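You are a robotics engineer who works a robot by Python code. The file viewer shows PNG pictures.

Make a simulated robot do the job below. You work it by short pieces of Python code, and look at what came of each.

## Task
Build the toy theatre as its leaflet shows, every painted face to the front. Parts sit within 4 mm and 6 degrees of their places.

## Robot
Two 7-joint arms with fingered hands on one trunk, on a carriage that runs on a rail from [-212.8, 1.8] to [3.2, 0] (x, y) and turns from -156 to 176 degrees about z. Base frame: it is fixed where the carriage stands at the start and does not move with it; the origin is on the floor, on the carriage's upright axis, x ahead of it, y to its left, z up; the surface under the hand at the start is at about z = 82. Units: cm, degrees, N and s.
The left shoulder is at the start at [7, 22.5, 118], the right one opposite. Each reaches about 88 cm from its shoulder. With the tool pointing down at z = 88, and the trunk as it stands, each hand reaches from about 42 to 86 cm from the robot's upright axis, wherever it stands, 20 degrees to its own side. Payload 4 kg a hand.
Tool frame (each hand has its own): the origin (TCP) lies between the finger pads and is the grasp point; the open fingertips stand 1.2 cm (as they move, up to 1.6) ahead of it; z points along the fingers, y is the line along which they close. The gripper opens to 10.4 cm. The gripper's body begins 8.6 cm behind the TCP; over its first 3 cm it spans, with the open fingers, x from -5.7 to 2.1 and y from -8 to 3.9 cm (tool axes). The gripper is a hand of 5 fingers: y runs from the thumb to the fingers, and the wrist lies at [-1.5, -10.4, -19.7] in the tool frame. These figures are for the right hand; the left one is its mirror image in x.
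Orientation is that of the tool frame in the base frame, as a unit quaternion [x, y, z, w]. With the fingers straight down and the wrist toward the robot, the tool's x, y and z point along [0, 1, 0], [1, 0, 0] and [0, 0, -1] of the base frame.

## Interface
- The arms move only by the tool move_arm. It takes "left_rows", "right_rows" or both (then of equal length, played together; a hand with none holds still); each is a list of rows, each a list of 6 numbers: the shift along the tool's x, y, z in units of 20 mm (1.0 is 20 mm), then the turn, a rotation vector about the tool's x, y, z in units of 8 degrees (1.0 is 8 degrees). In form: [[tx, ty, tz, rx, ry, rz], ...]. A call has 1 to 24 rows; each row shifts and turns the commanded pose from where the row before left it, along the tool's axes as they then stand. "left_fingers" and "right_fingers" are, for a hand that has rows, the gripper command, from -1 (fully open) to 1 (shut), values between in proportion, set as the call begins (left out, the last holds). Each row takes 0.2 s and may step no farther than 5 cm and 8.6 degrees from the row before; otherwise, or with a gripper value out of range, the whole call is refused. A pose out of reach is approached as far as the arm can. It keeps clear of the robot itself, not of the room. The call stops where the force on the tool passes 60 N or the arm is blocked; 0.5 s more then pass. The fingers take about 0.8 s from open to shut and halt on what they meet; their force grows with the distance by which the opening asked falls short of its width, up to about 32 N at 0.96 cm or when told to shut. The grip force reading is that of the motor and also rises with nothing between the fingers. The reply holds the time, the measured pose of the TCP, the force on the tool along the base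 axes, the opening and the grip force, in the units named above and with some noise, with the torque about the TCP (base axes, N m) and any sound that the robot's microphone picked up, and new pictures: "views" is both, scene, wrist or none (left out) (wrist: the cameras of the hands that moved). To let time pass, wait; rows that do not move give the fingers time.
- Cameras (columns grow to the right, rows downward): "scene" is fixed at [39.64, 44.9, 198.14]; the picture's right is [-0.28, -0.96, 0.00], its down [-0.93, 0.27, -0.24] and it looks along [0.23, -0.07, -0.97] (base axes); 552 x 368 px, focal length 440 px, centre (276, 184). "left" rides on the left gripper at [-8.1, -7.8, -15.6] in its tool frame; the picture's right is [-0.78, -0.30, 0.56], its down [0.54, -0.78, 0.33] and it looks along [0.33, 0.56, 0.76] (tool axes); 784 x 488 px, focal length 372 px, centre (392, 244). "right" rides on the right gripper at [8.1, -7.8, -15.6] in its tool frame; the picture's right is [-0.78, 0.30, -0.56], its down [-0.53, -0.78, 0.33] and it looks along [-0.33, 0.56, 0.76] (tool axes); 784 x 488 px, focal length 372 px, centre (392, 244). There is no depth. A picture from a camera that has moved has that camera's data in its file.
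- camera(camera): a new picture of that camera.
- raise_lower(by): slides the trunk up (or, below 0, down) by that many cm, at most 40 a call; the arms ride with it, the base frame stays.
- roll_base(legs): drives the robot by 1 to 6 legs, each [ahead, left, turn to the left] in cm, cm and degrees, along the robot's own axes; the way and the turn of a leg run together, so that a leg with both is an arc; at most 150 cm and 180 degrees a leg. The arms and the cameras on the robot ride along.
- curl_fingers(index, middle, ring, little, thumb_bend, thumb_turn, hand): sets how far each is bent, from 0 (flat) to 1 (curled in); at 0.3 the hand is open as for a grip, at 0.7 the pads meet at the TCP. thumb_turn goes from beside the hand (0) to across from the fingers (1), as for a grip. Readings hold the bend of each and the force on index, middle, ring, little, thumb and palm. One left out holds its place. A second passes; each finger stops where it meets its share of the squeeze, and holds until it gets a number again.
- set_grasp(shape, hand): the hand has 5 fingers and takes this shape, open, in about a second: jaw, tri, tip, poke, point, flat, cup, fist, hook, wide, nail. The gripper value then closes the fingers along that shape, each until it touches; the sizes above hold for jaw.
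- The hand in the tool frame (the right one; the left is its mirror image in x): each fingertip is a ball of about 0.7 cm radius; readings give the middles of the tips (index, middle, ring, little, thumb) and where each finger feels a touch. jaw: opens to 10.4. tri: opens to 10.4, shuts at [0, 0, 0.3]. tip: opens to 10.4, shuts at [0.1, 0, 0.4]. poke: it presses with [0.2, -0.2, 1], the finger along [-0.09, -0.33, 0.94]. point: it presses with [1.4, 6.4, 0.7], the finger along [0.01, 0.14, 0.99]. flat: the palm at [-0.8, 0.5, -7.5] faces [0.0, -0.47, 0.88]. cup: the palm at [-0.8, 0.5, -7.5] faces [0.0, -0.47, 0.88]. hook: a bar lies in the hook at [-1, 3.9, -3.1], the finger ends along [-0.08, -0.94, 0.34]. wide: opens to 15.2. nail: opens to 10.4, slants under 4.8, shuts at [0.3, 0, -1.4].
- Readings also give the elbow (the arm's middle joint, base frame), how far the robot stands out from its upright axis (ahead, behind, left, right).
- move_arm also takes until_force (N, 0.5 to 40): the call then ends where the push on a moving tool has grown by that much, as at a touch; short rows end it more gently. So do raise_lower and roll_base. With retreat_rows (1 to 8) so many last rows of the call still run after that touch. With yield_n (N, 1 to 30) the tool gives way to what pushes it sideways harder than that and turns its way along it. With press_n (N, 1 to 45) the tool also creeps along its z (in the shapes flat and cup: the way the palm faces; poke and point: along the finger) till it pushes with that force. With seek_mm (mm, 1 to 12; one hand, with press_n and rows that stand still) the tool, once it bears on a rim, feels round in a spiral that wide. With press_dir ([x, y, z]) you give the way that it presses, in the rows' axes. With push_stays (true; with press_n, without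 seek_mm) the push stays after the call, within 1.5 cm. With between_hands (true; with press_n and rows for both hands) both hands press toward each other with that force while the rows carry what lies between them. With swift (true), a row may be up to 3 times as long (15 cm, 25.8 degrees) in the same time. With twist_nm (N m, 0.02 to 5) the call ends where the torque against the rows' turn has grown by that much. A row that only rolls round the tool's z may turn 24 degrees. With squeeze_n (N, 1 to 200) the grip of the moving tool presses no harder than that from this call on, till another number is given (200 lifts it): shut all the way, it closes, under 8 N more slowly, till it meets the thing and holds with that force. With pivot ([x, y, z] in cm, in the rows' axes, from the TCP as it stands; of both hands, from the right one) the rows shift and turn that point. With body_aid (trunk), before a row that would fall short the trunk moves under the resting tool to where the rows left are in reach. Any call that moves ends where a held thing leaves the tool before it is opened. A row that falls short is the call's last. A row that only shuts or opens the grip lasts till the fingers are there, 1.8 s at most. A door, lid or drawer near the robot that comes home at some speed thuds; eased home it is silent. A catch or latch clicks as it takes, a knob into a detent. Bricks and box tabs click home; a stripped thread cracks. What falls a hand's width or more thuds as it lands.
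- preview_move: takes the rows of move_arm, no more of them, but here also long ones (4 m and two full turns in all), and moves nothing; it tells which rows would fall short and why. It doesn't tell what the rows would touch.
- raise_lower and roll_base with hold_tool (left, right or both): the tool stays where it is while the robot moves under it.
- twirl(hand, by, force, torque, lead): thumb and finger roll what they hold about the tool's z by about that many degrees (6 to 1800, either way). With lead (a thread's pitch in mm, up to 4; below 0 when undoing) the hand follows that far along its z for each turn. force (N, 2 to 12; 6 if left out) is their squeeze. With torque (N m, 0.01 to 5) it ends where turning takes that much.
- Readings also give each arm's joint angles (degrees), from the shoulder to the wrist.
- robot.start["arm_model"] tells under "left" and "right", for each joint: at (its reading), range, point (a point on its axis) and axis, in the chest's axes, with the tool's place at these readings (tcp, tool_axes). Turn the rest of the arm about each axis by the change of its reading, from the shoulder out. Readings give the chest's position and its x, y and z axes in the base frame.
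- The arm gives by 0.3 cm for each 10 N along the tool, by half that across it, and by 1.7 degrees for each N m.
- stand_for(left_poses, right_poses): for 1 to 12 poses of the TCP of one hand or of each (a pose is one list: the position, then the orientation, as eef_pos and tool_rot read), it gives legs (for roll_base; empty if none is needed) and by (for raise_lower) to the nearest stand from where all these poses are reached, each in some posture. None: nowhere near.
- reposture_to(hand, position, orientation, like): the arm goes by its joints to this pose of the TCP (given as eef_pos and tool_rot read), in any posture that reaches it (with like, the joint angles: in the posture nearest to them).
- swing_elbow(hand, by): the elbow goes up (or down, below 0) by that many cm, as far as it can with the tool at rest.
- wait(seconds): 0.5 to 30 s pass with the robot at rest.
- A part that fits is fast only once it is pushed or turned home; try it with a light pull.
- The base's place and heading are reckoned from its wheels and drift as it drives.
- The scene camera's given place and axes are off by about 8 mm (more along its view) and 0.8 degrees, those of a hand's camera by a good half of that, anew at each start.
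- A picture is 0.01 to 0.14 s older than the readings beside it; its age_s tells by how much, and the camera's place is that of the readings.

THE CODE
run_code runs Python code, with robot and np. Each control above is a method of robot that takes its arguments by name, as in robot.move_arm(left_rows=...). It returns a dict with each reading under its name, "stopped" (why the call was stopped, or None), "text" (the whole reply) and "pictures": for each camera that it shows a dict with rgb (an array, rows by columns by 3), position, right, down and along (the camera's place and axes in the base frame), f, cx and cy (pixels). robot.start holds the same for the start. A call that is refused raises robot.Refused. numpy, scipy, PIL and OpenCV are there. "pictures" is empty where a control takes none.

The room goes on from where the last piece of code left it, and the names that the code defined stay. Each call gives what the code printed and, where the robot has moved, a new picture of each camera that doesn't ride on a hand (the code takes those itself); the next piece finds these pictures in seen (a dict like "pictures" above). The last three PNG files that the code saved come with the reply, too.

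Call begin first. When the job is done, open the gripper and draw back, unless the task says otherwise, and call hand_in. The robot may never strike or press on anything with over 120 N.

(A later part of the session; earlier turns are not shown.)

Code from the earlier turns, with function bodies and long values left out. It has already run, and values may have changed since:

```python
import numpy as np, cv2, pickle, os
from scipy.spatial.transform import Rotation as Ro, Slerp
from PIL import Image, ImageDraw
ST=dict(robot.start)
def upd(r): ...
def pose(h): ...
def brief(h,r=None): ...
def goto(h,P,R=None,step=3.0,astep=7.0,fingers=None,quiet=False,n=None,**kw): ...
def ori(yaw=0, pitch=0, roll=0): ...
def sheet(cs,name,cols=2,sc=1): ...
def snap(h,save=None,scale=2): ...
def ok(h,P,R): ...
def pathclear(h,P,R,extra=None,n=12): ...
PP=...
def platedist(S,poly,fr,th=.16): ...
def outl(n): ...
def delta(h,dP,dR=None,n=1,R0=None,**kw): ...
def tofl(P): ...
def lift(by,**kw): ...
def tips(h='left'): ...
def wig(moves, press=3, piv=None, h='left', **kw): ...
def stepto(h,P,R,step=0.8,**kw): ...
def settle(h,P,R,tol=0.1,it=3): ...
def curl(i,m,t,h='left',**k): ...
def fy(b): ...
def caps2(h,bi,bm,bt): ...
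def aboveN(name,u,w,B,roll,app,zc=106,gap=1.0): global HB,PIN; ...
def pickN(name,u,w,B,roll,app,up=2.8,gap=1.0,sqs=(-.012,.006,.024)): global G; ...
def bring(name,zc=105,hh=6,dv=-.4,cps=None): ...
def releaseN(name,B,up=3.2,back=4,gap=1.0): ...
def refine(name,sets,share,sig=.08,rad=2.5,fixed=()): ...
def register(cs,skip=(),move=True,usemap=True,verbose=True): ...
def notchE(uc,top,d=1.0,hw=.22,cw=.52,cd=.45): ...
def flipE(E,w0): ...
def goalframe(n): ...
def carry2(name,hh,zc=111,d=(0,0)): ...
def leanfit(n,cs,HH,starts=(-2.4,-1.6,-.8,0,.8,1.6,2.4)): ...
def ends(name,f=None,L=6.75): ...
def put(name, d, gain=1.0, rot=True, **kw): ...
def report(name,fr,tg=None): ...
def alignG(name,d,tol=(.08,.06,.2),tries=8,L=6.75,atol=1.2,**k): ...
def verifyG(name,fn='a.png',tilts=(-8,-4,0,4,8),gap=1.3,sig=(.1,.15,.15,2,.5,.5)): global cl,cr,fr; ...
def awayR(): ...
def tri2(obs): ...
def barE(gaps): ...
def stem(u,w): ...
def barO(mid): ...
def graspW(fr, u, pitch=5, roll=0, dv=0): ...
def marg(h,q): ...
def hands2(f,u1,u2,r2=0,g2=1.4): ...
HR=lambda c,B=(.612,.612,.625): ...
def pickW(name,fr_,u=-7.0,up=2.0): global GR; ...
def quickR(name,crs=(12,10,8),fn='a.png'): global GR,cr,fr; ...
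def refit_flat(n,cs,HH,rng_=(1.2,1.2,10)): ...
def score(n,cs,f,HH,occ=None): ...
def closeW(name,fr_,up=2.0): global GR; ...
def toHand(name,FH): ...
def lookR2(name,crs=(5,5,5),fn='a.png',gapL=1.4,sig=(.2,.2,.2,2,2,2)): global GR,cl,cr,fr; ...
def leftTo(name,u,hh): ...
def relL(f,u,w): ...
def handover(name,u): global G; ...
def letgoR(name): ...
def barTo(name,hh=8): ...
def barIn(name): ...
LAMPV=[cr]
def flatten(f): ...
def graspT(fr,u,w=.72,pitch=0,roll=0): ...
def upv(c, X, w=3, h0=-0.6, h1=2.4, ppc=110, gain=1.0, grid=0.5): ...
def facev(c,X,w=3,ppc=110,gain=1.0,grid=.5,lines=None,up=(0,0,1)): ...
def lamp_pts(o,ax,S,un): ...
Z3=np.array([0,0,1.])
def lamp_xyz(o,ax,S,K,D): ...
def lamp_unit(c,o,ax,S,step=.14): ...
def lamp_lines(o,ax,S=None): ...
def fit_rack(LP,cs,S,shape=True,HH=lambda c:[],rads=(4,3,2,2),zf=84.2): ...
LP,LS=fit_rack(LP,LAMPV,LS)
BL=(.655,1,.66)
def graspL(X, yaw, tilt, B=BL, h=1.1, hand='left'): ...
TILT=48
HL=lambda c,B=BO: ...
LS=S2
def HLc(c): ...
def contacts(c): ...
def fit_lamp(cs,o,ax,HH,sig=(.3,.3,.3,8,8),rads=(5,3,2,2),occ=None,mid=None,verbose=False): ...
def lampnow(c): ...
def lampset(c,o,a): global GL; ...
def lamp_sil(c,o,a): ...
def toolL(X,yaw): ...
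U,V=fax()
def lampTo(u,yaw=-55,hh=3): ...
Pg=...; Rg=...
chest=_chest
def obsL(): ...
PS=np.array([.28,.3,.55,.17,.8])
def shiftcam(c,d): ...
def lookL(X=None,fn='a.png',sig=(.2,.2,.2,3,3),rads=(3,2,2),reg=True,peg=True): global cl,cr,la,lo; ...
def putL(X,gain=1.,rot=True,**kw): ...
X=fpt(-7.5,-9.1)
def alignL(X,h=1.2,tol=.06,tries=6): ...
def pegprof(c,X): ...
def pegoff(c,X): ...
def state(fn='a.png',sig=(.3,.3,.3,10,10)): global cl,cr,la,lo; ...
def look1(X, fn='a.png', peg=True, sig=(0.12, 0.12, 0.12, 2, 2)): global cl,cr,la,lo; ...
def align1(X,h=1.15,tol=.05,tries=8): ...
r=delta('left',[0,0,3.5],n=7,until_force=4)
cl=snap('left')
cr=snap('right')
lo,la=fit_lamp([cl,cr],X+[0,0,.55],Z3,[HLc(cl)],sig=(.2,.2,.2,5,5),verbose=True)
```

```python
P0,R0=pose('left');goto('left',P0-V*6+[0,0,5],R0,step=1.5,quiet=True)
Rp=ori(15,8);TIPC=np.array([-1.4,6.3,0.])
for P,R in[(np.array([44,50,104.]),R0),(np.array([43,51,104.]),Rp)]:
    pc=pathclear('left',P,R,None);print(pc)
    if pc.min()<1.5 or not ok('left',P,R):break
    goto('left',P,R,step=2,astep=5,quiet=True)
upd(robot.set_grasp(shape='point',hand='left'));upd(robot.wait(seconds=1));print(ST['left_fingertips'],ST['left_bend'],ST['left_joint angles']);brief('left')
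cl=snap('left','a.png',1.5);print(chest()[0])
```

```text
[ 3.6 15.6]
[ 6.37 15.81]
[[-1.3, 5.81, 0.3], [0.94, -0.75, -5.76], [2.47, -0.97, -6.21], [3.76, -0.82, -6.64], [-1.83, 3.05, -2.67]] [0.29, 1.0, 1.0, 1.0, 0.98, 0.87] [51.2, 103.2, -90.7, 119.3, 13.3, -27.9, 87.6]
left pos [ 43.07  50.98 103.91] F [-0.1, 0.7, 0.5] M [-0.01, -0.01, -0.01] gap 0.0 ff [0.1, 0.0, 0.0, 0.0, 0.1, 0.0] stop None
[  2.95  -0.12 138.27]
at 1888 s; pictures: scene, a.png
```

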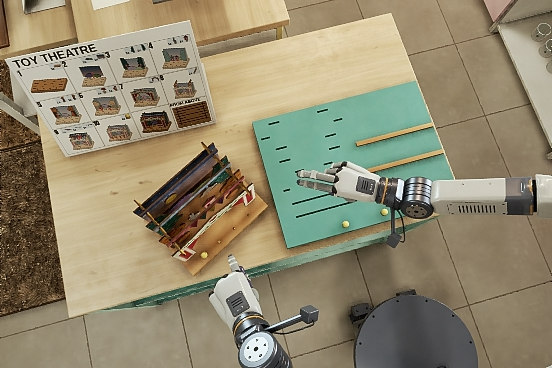

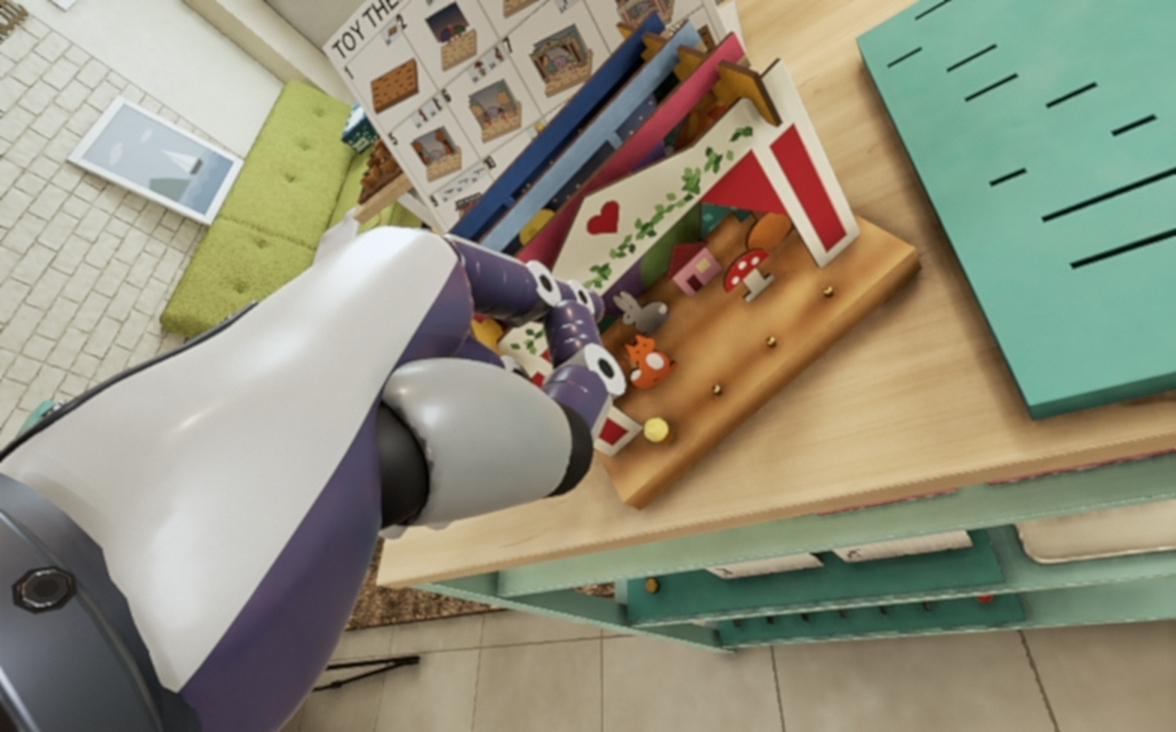

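```python
def tipavg(n=4):
    T=[]
    for i in range(n): upd(robot.wait(seconds=.5));T.append(ST['left_fingertips'][0])
    return np.mean(T,0)
TIPC=tipavg(2);print(TIPC)
Rp=ori(15,-3)
def pointS(P,R):
    C=[]
    for a,b in[((-1.3,5.8,.3,.8),(-1.3,6.1,-1.4,.9)),((-1.3,6.1,-1.4,.9),(-1.35,5.3,-3.8,.95)),((-1.35,5.3,-3.8,.95),(-1.4,3,-8,1)),((-1.8,3,-2.7,.8),(-1.5,0,-3.3,1.1))]:
        for t in np.linspace(0,1,8):C.append(np.array(a)*(1-t)+np.array(b)*t)
    K=caps2('left',.66,1,.7);C=np.r_[C,K[K[:,2]<-3]];return np.c_[P+C[:,:3]@R.T,C[:,3]]
def pclear(P,R): S=pointS(P,R);return min(platedist(S,outl(n),f).min() for n,f in PP.items())
def pointTo(X,h=3.6):
    P1=X+[0,0,h+.7]-Rp@TIPC;P0,R0=pose('left');W=[(P0,R0),(P1-V*4+[0,0,4],Rp),(P1,Rp)];m=9
    for (A,Ra),(B,Rb) in zip(W,W[1:]+[(P1-[0,0,h-1.8],Rp)]):
        for t in np.linspace(0,1,15): m=min(m,pclear(A+(B-A)*t,Ra@Ro.from_rotvec(Ro.from_matrix(Ra.T@Rb).as_rotvec()*t).as_matrix()))
    print('clear',round(m,2))
    if m<.7:return False
    for P,R in W[1:]:
        if not ok('left',P,R):return False
        goto('left',P,R,step=1.5,astep=4,quiet=True)
    settle('left',P1,Rp,tol=.08);print(ST['left_joint angles']);return True
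def ball(c,C,r=.7):
    d=C-c['position'];d/=np.linalg.norm(d);e1=np.cross(d,Z3);e1/=np.linalg.norm(e1);e2=np.cross(d,e1);th=np.linspace(0,2*np.pi,40)
    return [[C+r*(np.cos(t)*e1+np.sin(t)*e2),C+r*(np.cos(t+.04)*e1+np.sin(t+.04)*e2)] for t in th]
def lookP(X,fn='a.png',fit=True):
    global cl,cr,lo,la,tipw
    T=tipavg(2);cl=snap('left');cr=snap('right');register([cl,cr],verbose=False);tipw=cl['TP']+cl['TR']@T
    if fit: lo,la=fit_lamp([cl,cr],lo,la,[pointS(cl['TP'],cl['TR'])],sig=(.1,.1,.3,4,4),rads=(4,2,2))
    F=np.array(ST['left_mean force']);print('tip',tofl(tipw),'in tool',T,'lamp',tofl(lo),np.degrees([la@U,la@V]).round(1),'F',np.round([F@U,F@V,F[2]],1),ST['left_touch'][0])
    if fn: sheet([facev(c,X+[0,0,2.2],w=6,ppc=110,grid=1,lines=lamp_sil(c,lo,la)+ball(c,tipw)) for c in(cl,cr)],fn)
print(pathclear('left',X+[0,0,4.3]-Rp@TIPC,Rp,None))
if pointTo(X): lookP(X);snap('right','b.png',1.5)
```

```text
[-1.3   5.81  0.3 ]
[-2.62 20.34]
clear 1.2
settled err [-0.08 -0.06  0.08]
[43.8, 79.9, -89.5, 79.5, 53.3, -13.9, 49.0]
tip [-7.46 -9.19  4.36] in tool [-1.3   5.81  0.3 ] lamp [-7.45 -9.24  0.69] [ 2.4 -3.3] F [-0.1 -0.4 -0.4] [-1.19, 4.43, -0.15]
at 1897 s; pictures: scene, a.png, b.png
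```

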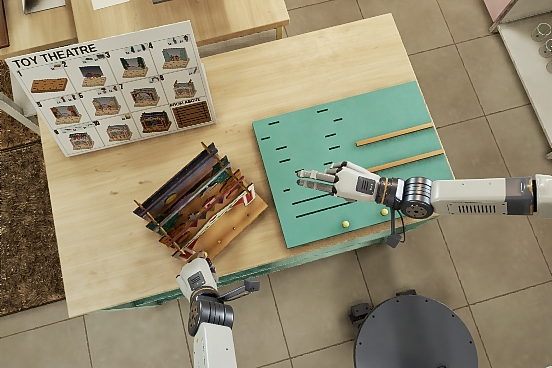

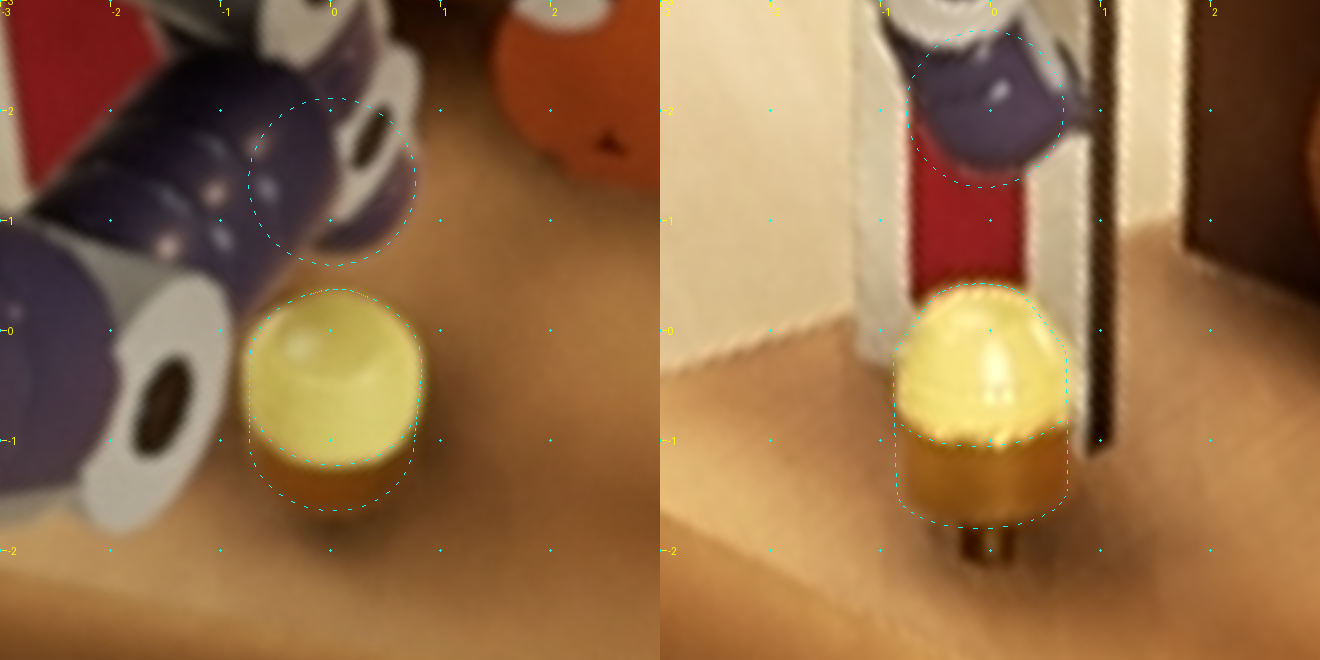

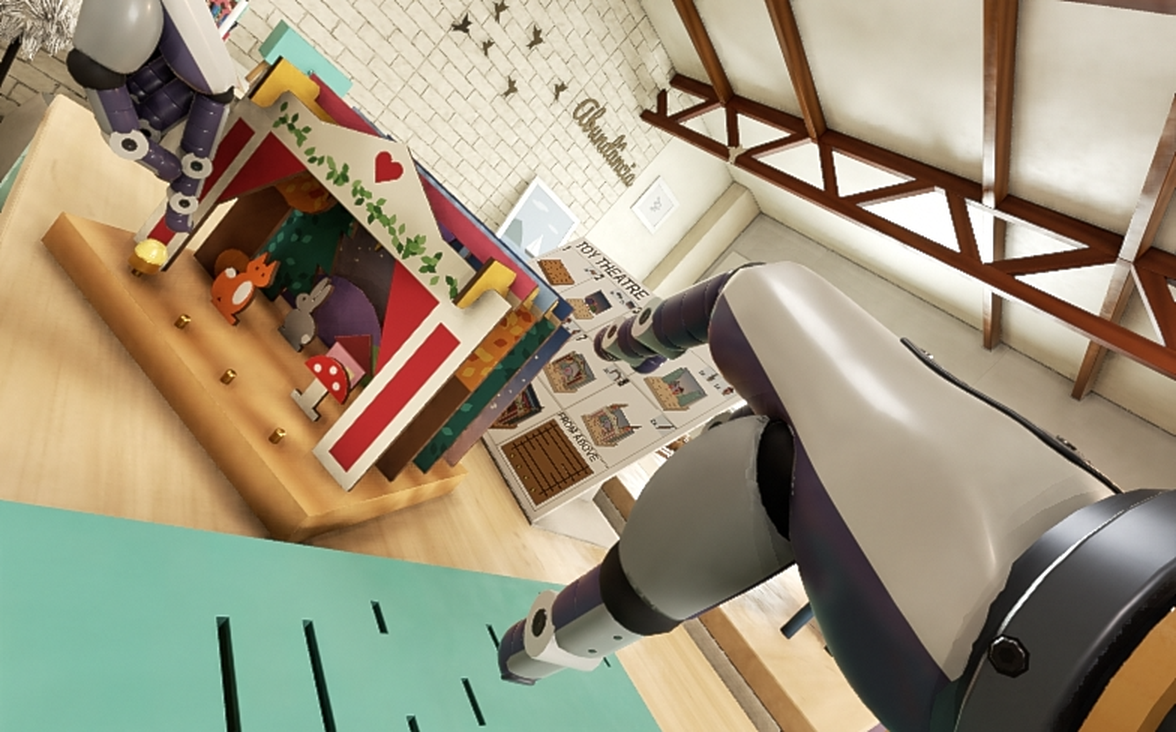

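```python
r=lift(-1.5,until_force=2.5);print(r['stopped']);lookP(X,fn='b.png')
if np.hypot(la[0],la[1])<.12:
    r=lift(-.5,until_force=4);print(r['stopped']);lookP(X)
```

```text
the force on the tool changed by as much as was asked; the commanded pose is now the measured one
tip [-7.18 -8.55  3.37] in tool [-1.42  6.28 -0.04] lamp [-7.4  -9.18  0.71] [3.8 4.1] F [-0.4 -0.4 -0.2] [-1.19, 4.43, -0.15]
None
tip [-7.3  -8.42  2.98] in tool [-1.4   6.3  -0.06] lamp [-7.48 -9.27  0.75] [4.2 8.3] F [0.1 0.2 3.3] [-1.35, 6.15, 0.53]
at 1902 s; pictures: scene, b.png, a.png
```

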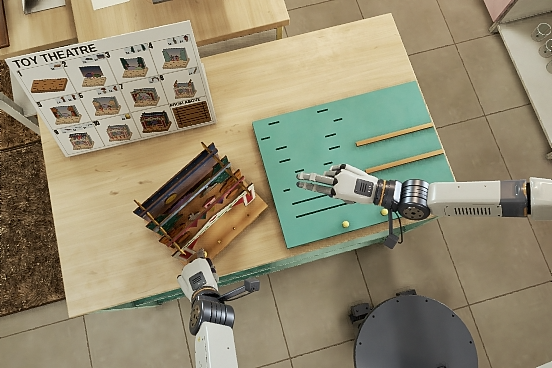

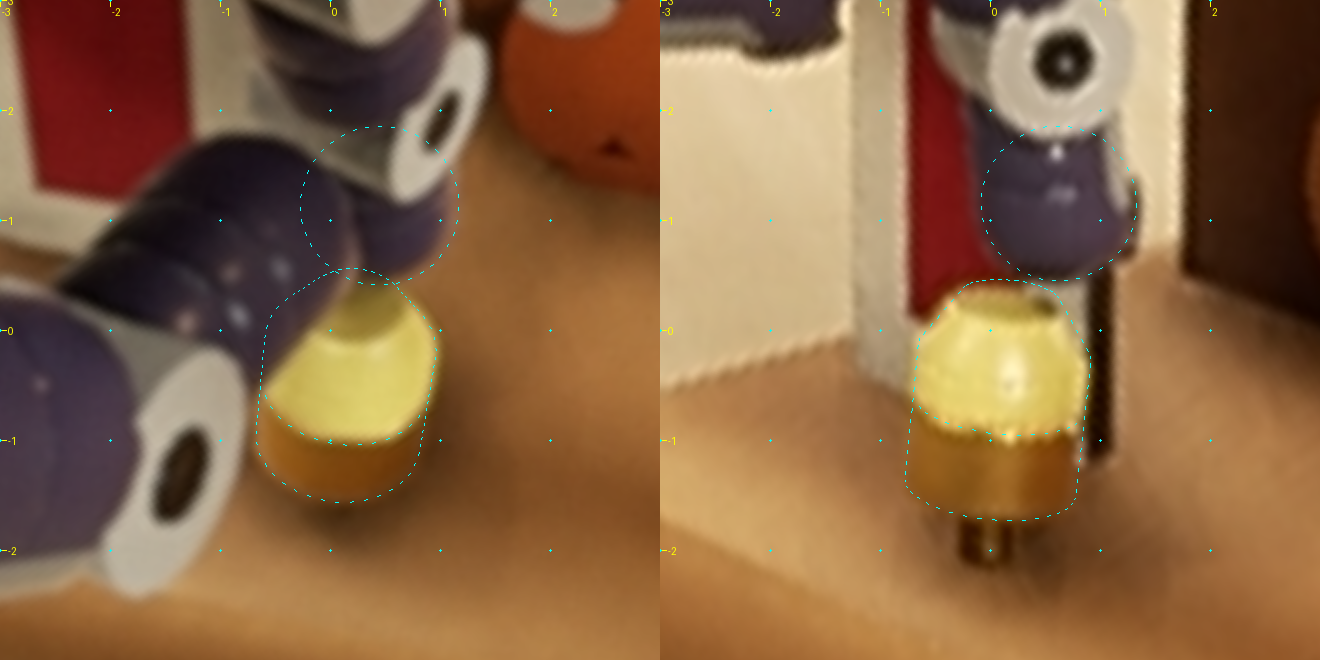

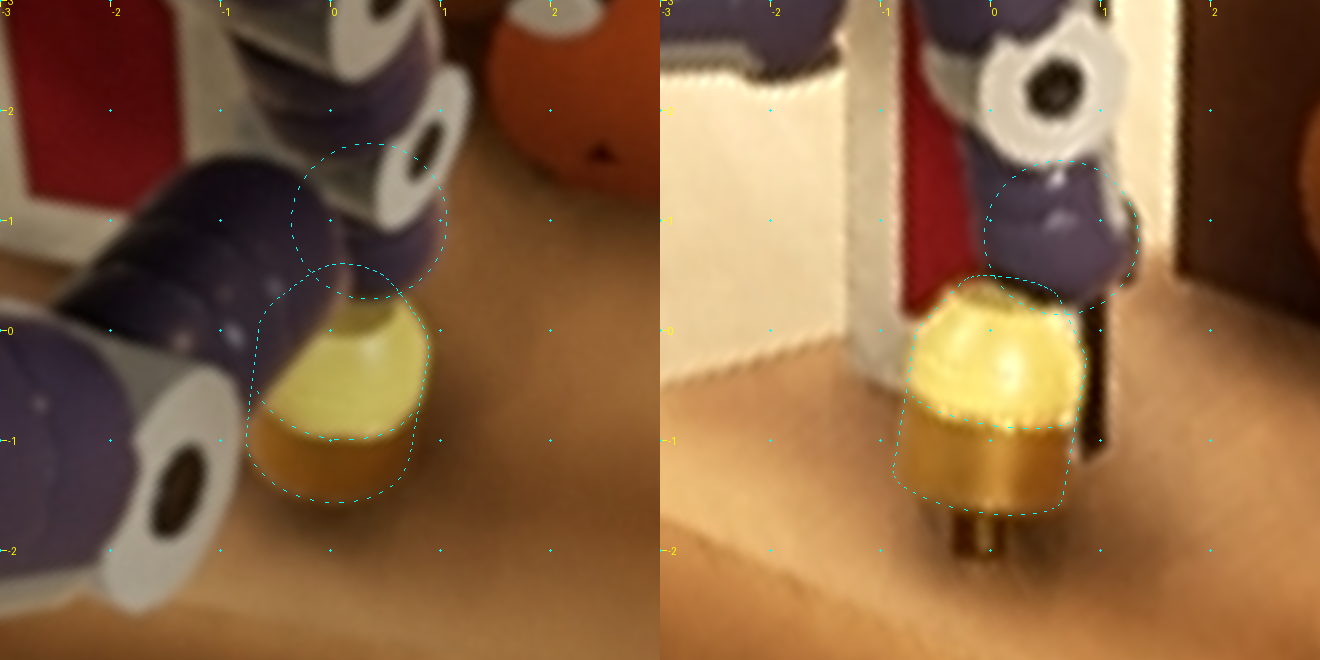

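```python
lift(.7);lookP(X,fn=None);TIPC=tipavg(2)
def centreP(X,h,tol=.06,tries=6):
    for i in range(tries):
        tg=lo+la*.6;tg=np.r_[tg[:2],X[2]+h];e=tg-tipw
        if np.hypot(e[0],e[1])<tol and abs(e[2])<.2:return True
        delta('left',e*.85,n=3);lookP(X,fn=None)
    return False
print(centreP(X,3.6));lookP(X)
```

```text
tip [-7.33 -8.64  3.4 ] in tool [-1.39  6.23  0.02] lamp [-7.5  -9.29  0.72] [3.8 4.2] F [-0.1 -0.1  0. ] [-1.35, 6.15, 0.53]
tip [-7.44 -8.98  3.5 ] in tool [-1.39  6.23  0.02] lamp [-7.54 -9.17  0.71] [5.2 2.2] F [0.1 0.1 0. ] [-1.35, 6.15, 0.53]
tip [-7.45 -9.34  3.68] in tool [-1.39  6.23  0.02] lamp [-7.47 -9.27  0.71] [4.1 3.8] F [ 0.1 -0.2  0.1] [-1.35, 6.15, 0.53]
tip [-7.33 -9.25  3.54] in tool [-1.39  6.23  0.02] lamp [-7.43 -9.27  0.71] [4.9 2.8] F [-0.3  0.3  0.1] [-1.35, 6.15, 0.53]
True
tip [-7.33 -9.26  3.54] in tool [-1.39  6.23  0.02] lamp [-7.42 -9.32  0.77] [4.7 3.3] F [-0.4  0.1  0.2] [-1.35, 6.15, 0.53]
at 1912 s; pictures: scene, a.png
```

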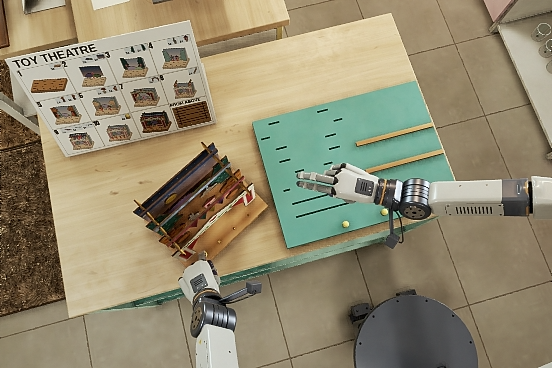

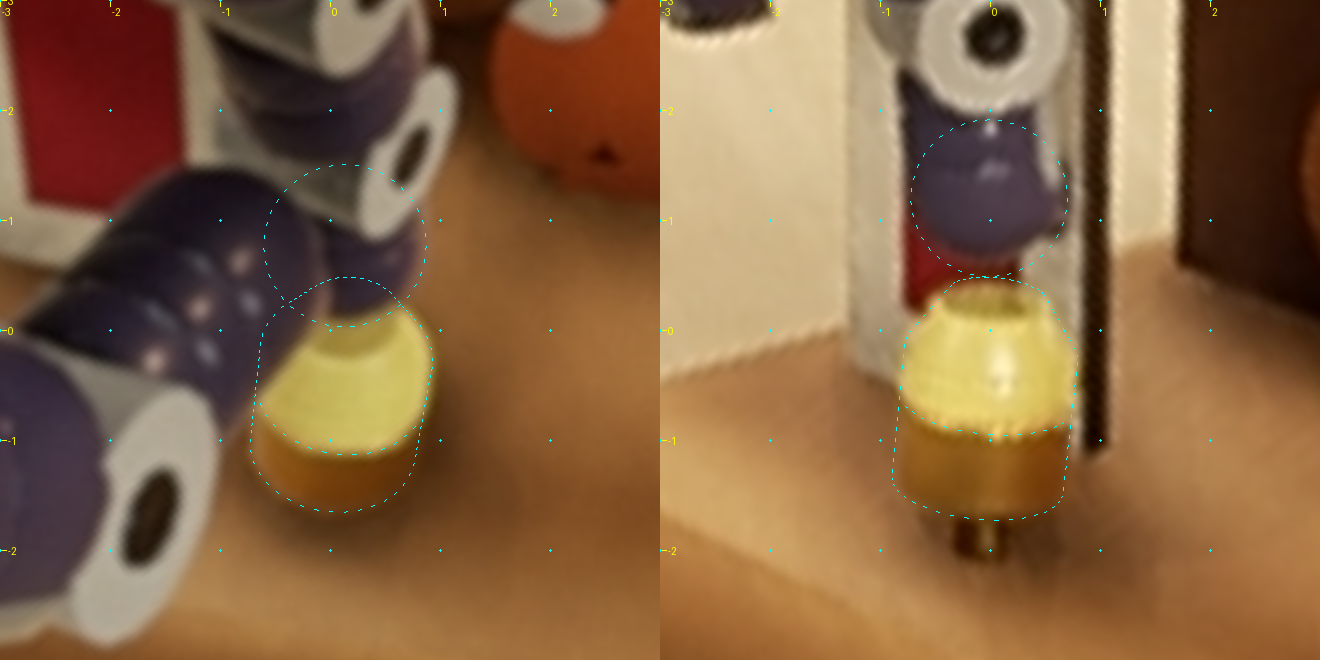

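```python
for i,(by,uf) in enumerate(((-.8,3),(-.5,4),(-.5,4))):
    r=lift(by,until_force=uf);print(r['stopped'],[l for l in r['text'].split('\n') if 'sound' in l or 'hear' in l]);lookP(X,fn='abc'[i]+'.png')
    if np.hypot(la[0],la[1])>.16 or (lo-X)[2]<.12:break
```

```text
the force on the tool changed by as much as was asked; the commanded pose is now the measured one []
tip [-7.46 -9.07  2.98] in tool [-1.33  6.23  0.08] lamp [-7.48 -9.16  0.65] [4.  4.3] F [-0.1 -0.1  1.4] [-1.36, 6.34, 0.63]
None []
tip [-7.29 -8.91  2.92] in tool [-1.39  6.27 -0.01] lamp [-7.45 -9.18  0.58] [6.4 8.8] F [0.3 0.8 5.3] [-1.41, 6.22, 0.58]
at 1916 s; pictures: scene, a.png, b.png
```

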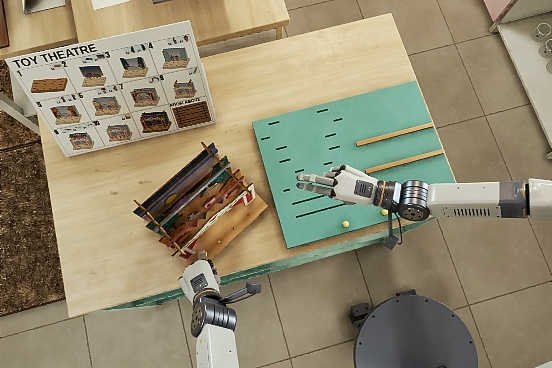

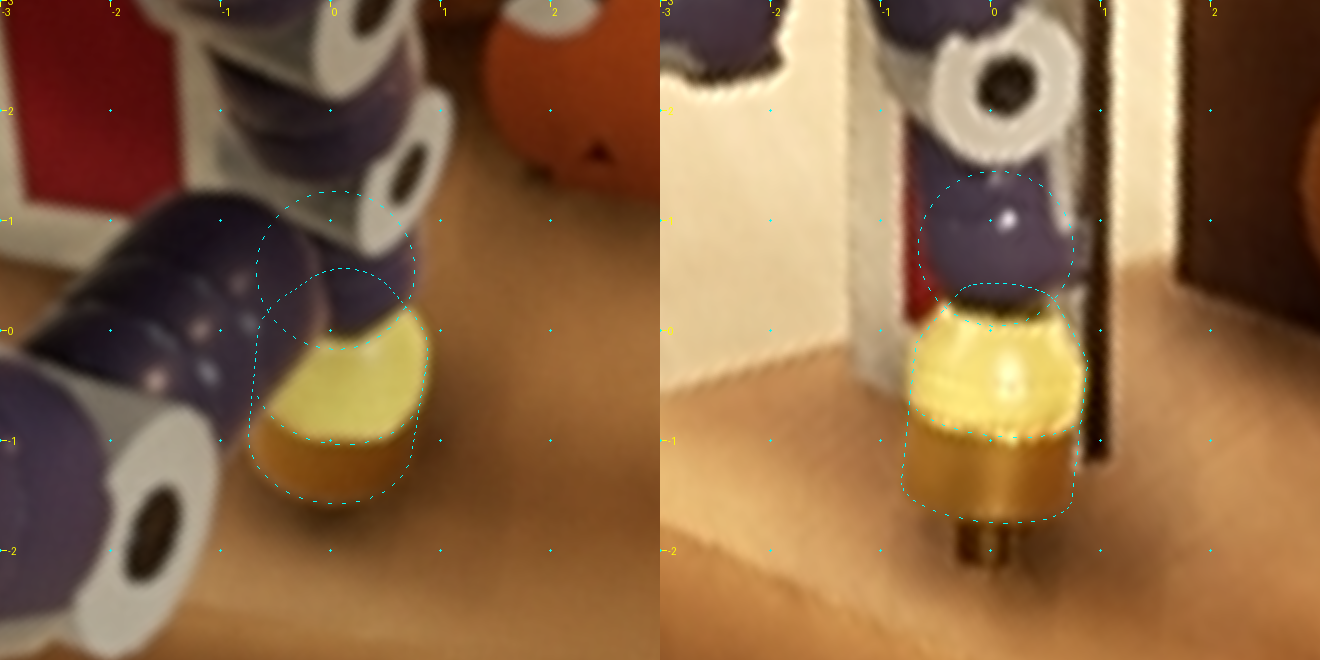

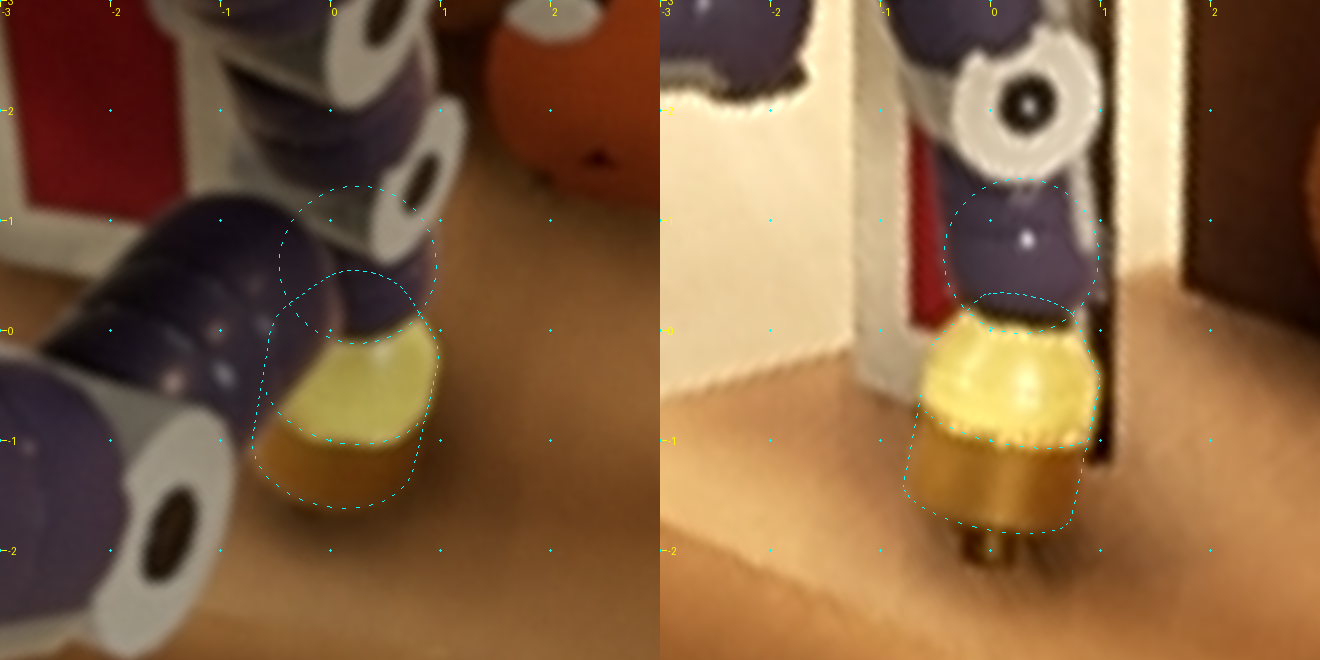

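```python
def trim(press,gain=.85,extra=3):
    d=-np.array([la@U,la@V])*1.86*gain
    return wig([(d[0]/3,d[1]/3,0,0,0,0)]*3+[(0,0,0,0,0,0)]*extra,press=press)
trim(5);lookP(X,fn='a.png')
if (lo-X)[2]>.15 and np.hypot(la[0],la[1])<.1:
    trim(8,extra=6);lookP(X,fn='b.png')
```

```text
moved [-0.3  -0.25  0.03] F [0.21 0.16 5.4 ] M [ 0.33 -0.14  0.02] None
tip [-7.68 -9.25  2.72] in tool [-1.32  6.2   0.03] lamp [-7.43 -9.24  0.51] [-4.1  0.5] F [-0.6 -0.6  4.7] [-1.33, 6.38, 0.47]
moved [ 0.17  0.04 -0.28] F [0.19 0.01 6.94] M [ 0.5  -0.23 -0.02] None
tip [-7.39 -9.13  2.65] in tool [-1.35  6.27  0.02] lamp [-7.43 -9.2   0.38] [2.2 3.1] F [ 0.2 -0.2  8.1] [-1.41, 6.24, 0.48]
at 1922 s; pictures: scene, a.png, b.png
```

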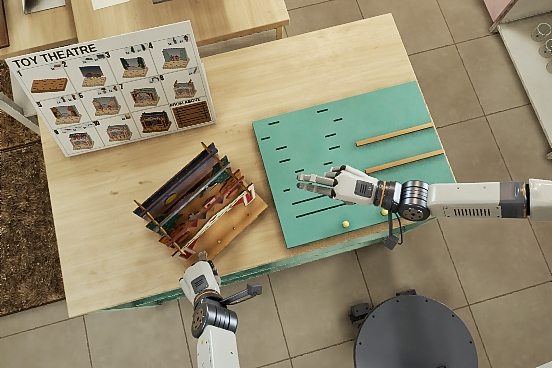

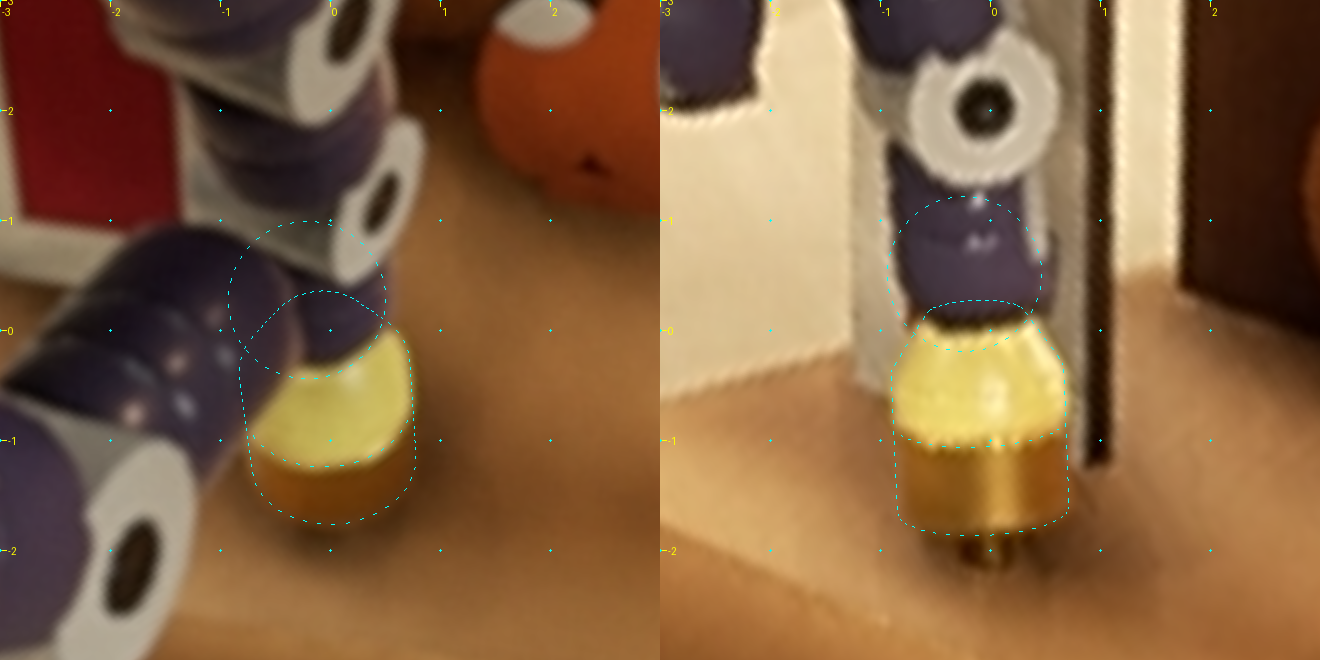

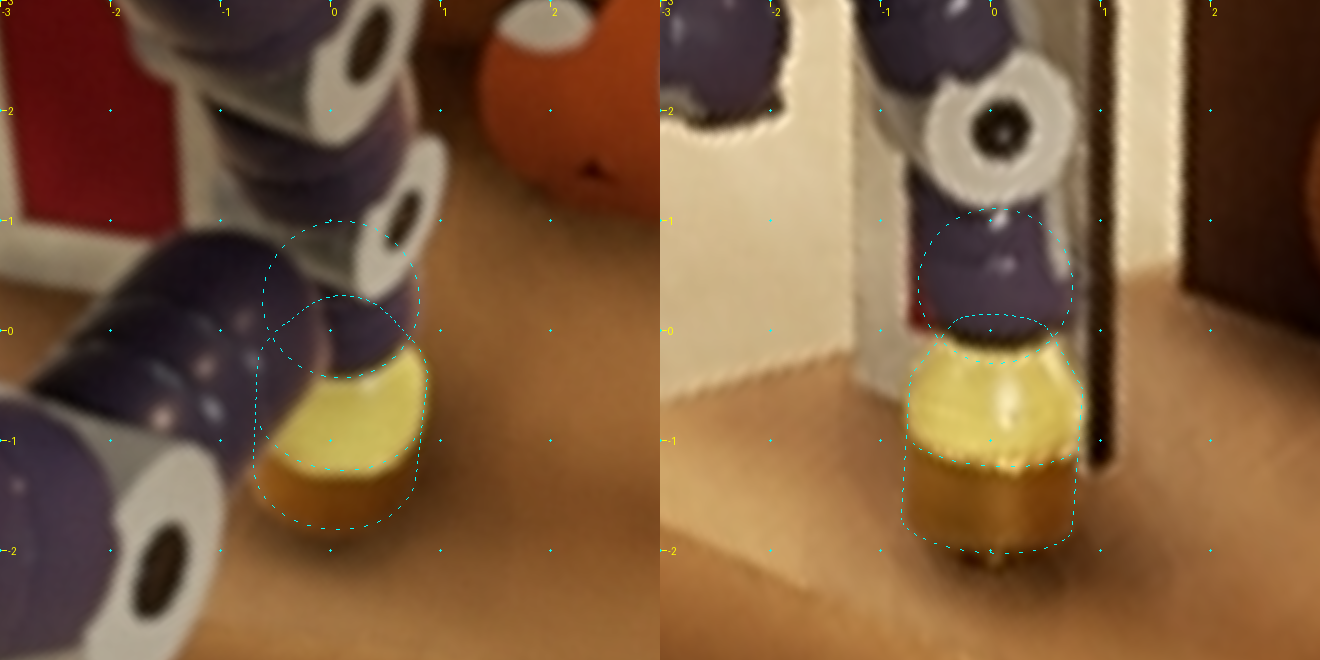

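```python
for i,F in enumerate((12,16,20)):
    r=trim(F,gain=.4,extra=6);print([l for l in r['text'].split('\n') if 'sound' in l.lower() or 'click' in l.lower()]);lookP(X,fn='abc'[i]+'.png')
    if np.hypot(la[0],la[1])>.13:break
```

```text
moved [-0.11 -0.04 -0.37] F [ 0.2  -0.33  9.19] M [ 0.65 -0.3   0.  ] None
[]
tip [-7.5  -9.16  2.34] in tool [-1.35  6.27  0.02] lamp [-7.53 -9.18  0.02] [3.5 0.8] F [ 0.2 -1.6 11.7] [-1.4, 6.29, 0.41]
moved [-0.07  0.06 -0.05] F [-0.05 -3.18 15.51] M [ 0.89 -0.41 -0.13] None
[]
tip [-7.49 -9.01  2.27] in tool [-1.36  6.33  0.03] lamp [-7.56 -9.13 -0.01] [4.1 0.6] F [-0.2 -3.1 15.1] [-1.35, 6.27, 0.39]
moved [ 0.2   0.11 -0.34] F [ 0.36 -5.   19.1 ] M [ 1.12 -0.53 -0.21] None
[]
tip [-7.54 -9.06  2.19] in tool [-1.38  6.19  0.04] lamp [-7.55 -9.17  0.05] [2.5 0.5] F [ 0.6 -4.7 20.3] [-1.38, 6.21, 0.37]
at 1932 s; pictures: scene, a.png, b.png, c.png
```

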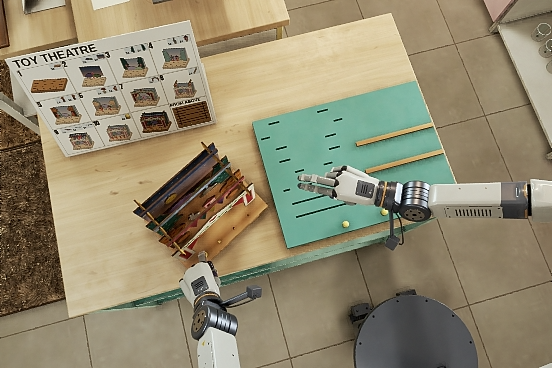

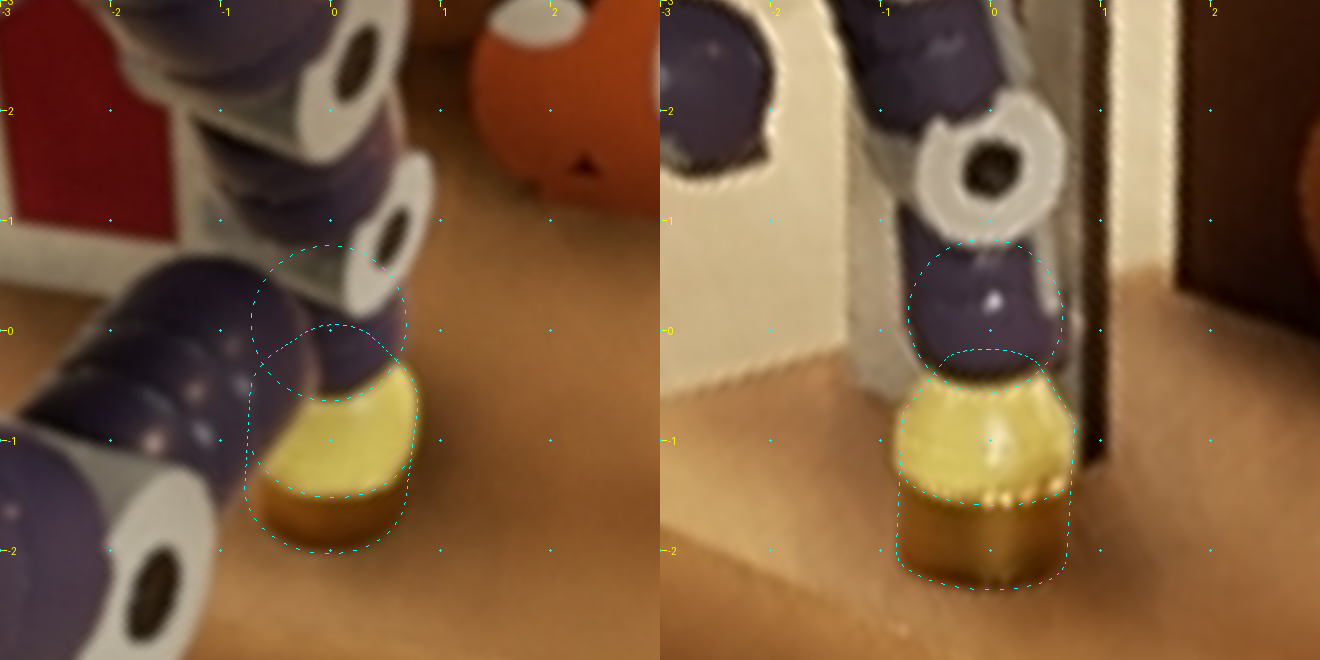

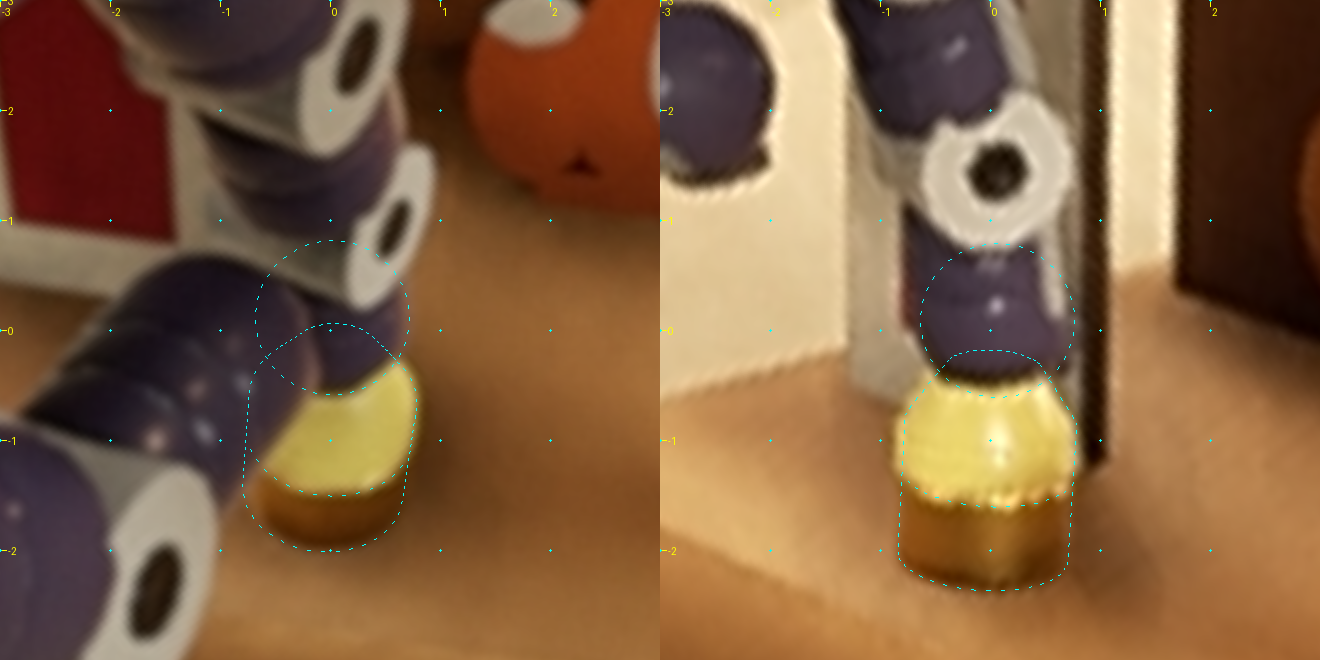

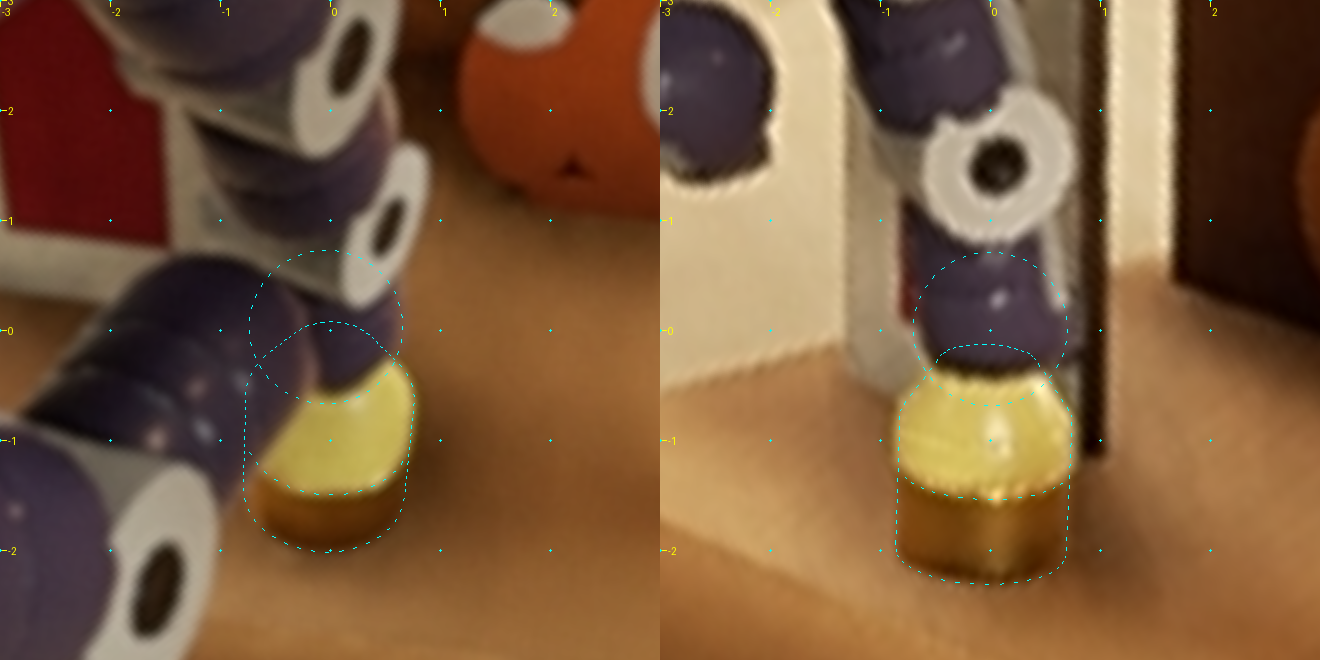

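```python
for i in range(3):
    lift(.3);upd(robot.wait(seconds=.5));F=np.array(ST['left_mean force']);print(np.round([F@U,F@V,F[2]],1))
lift(2);lookP(X)
P0,R0=pose('left');goto('left',P0-V*5+[0,0,6],R0,step=1.5,quiet=True);print(chest()[0]);DONE=[-7.5]
```

```text
[ 1.1 -2.6 16.8]
[ 1.4 -1.7 12.6]
[ 1.6 -0.1  9.8]
tip [-7.75 -9.49  3.57] in tool [-1.28  6.18  0.  ] lamp [-7.58 -9.07  0.01] [ 3.8 -1.5] F [ 0.1 -0.1  0.2] [-1.41, 6.26, 0.51]
[  2.93  -0.11 138.8 ]
at 1939 s; pictures: scene, a.png
```

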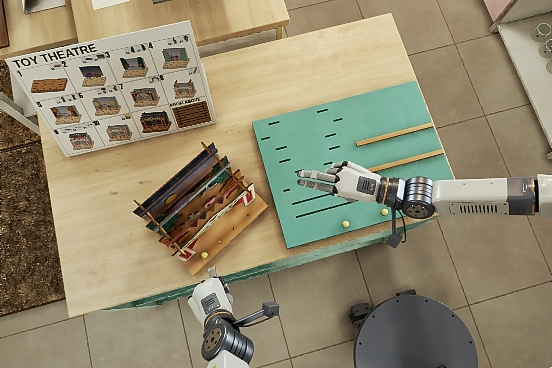

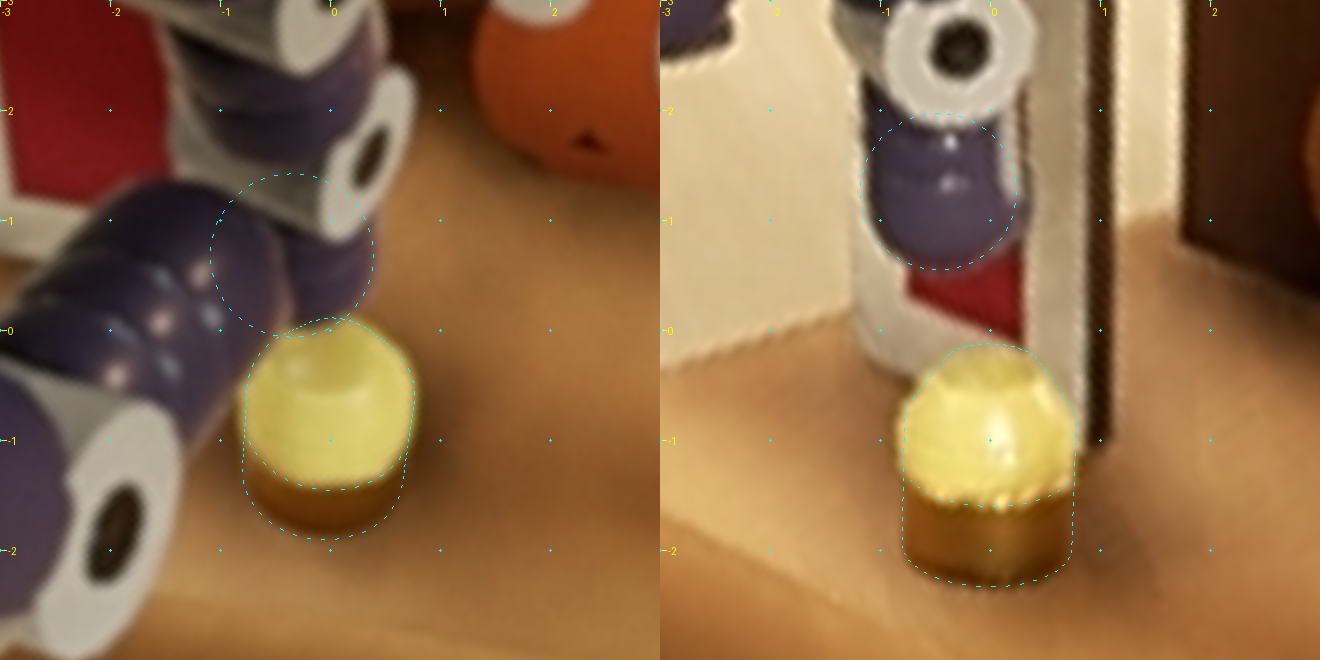

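```python
HB=BL
def toPinch():
    goto('left',[44,48,106],pose('left')[1],quiet=True)
    upd(robot.set_grasp(shape='tri',hand='left'))
    upd(robot.curl_fingers(hand='left',index=.4,middle=1,ring=1,little=1,thumb_bend=.4,thumb_turn=1));upd(robot.wait(seconds=1))
    curl(.61,1,.625);upd(robot.wait(seconds=.5));curl(.622,1,.635);tips()
def aboveL(i,yaw=-45):
    global cl,Pg,Rg
    Pg,Rg=graspL(LP[i],yaw,TILT,h=1.2)
    W=[(np.array([50,33,107.]),graspL(LP[i],-20,25)[1]),(Pg+[0,0,14],Rg),(Pg+[0,0,5],Rg)]
    for P,R in W:
        pc=pathclear('left',P,R,None)
        if pc.min()<1.5 or not ok('left',P,R):print('path',pc);return False
        goto('left',P,R,step=2.5,astep=5,quiet=True)
    print(ST['left_joint angles']);upd(robot.wait(seconds=.5));cl=snap('left')
    L1,_=fit_rack([LP[i]],[cl],LS,shape=False);L2,_=fit_rack([LP[i]],[cl]+LAMPV,LS,shape=False);print(L1[0]-LP[i],L2[0]-LP[i]);LP[i]=L2[0]
    Pg,Rg=graspL(LP[i],yaw,TILT,h=1.2);stepto('left',Pg+[0,0,2.],Rg);settle('left',Pg+[0,0,2.],Rg,tol=.08)
    cl=snap('left');Image.fromarray(facev(cl,LP[i]+[0,0,2],w=9,ppc=90,grid=1,lines=lamp_lines(LP[i],Z3))).save('a.png');return True
awayR();toPinch();lift(134.7-chest()[0][2]);print(aboveL(0));tips()
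```

```text
1951.6 [[-0.66, 1.81, 0.42], [1.02, -0.66, -5.67]] [0.04, -1.76, 0.29] [[-1.41, 6.26, 0.51], None, None, None, None] [0.0, 0.0, 0.0, 0.1, 0.1, 0.1] [0.62, 1.0, 1.0, 1.0, 0.63, 1.0]
[32.5, 50.7, -86.9, 114.5, -34.0, -68.7, 52.5]
[-0.04  0.02  0.  ] [-0.02  0.01  0.  ]
settled err [-0.13  0.02  0.06]
True
1964.0 [[-0.63, 1.76, 0.41], [1.02, -0.66, -5.67]] [0.04, -1.76, 0.29] [[-1.41, 6.26, 0.51], None, None, None, None] [0.1, 0.0, 0.0, 0.0, 0.1, 0.0] [0.62, 1.0, 1.0, 1.0, 0.63, 1.0]
at 1964 s; pictures: scene, a.png
```

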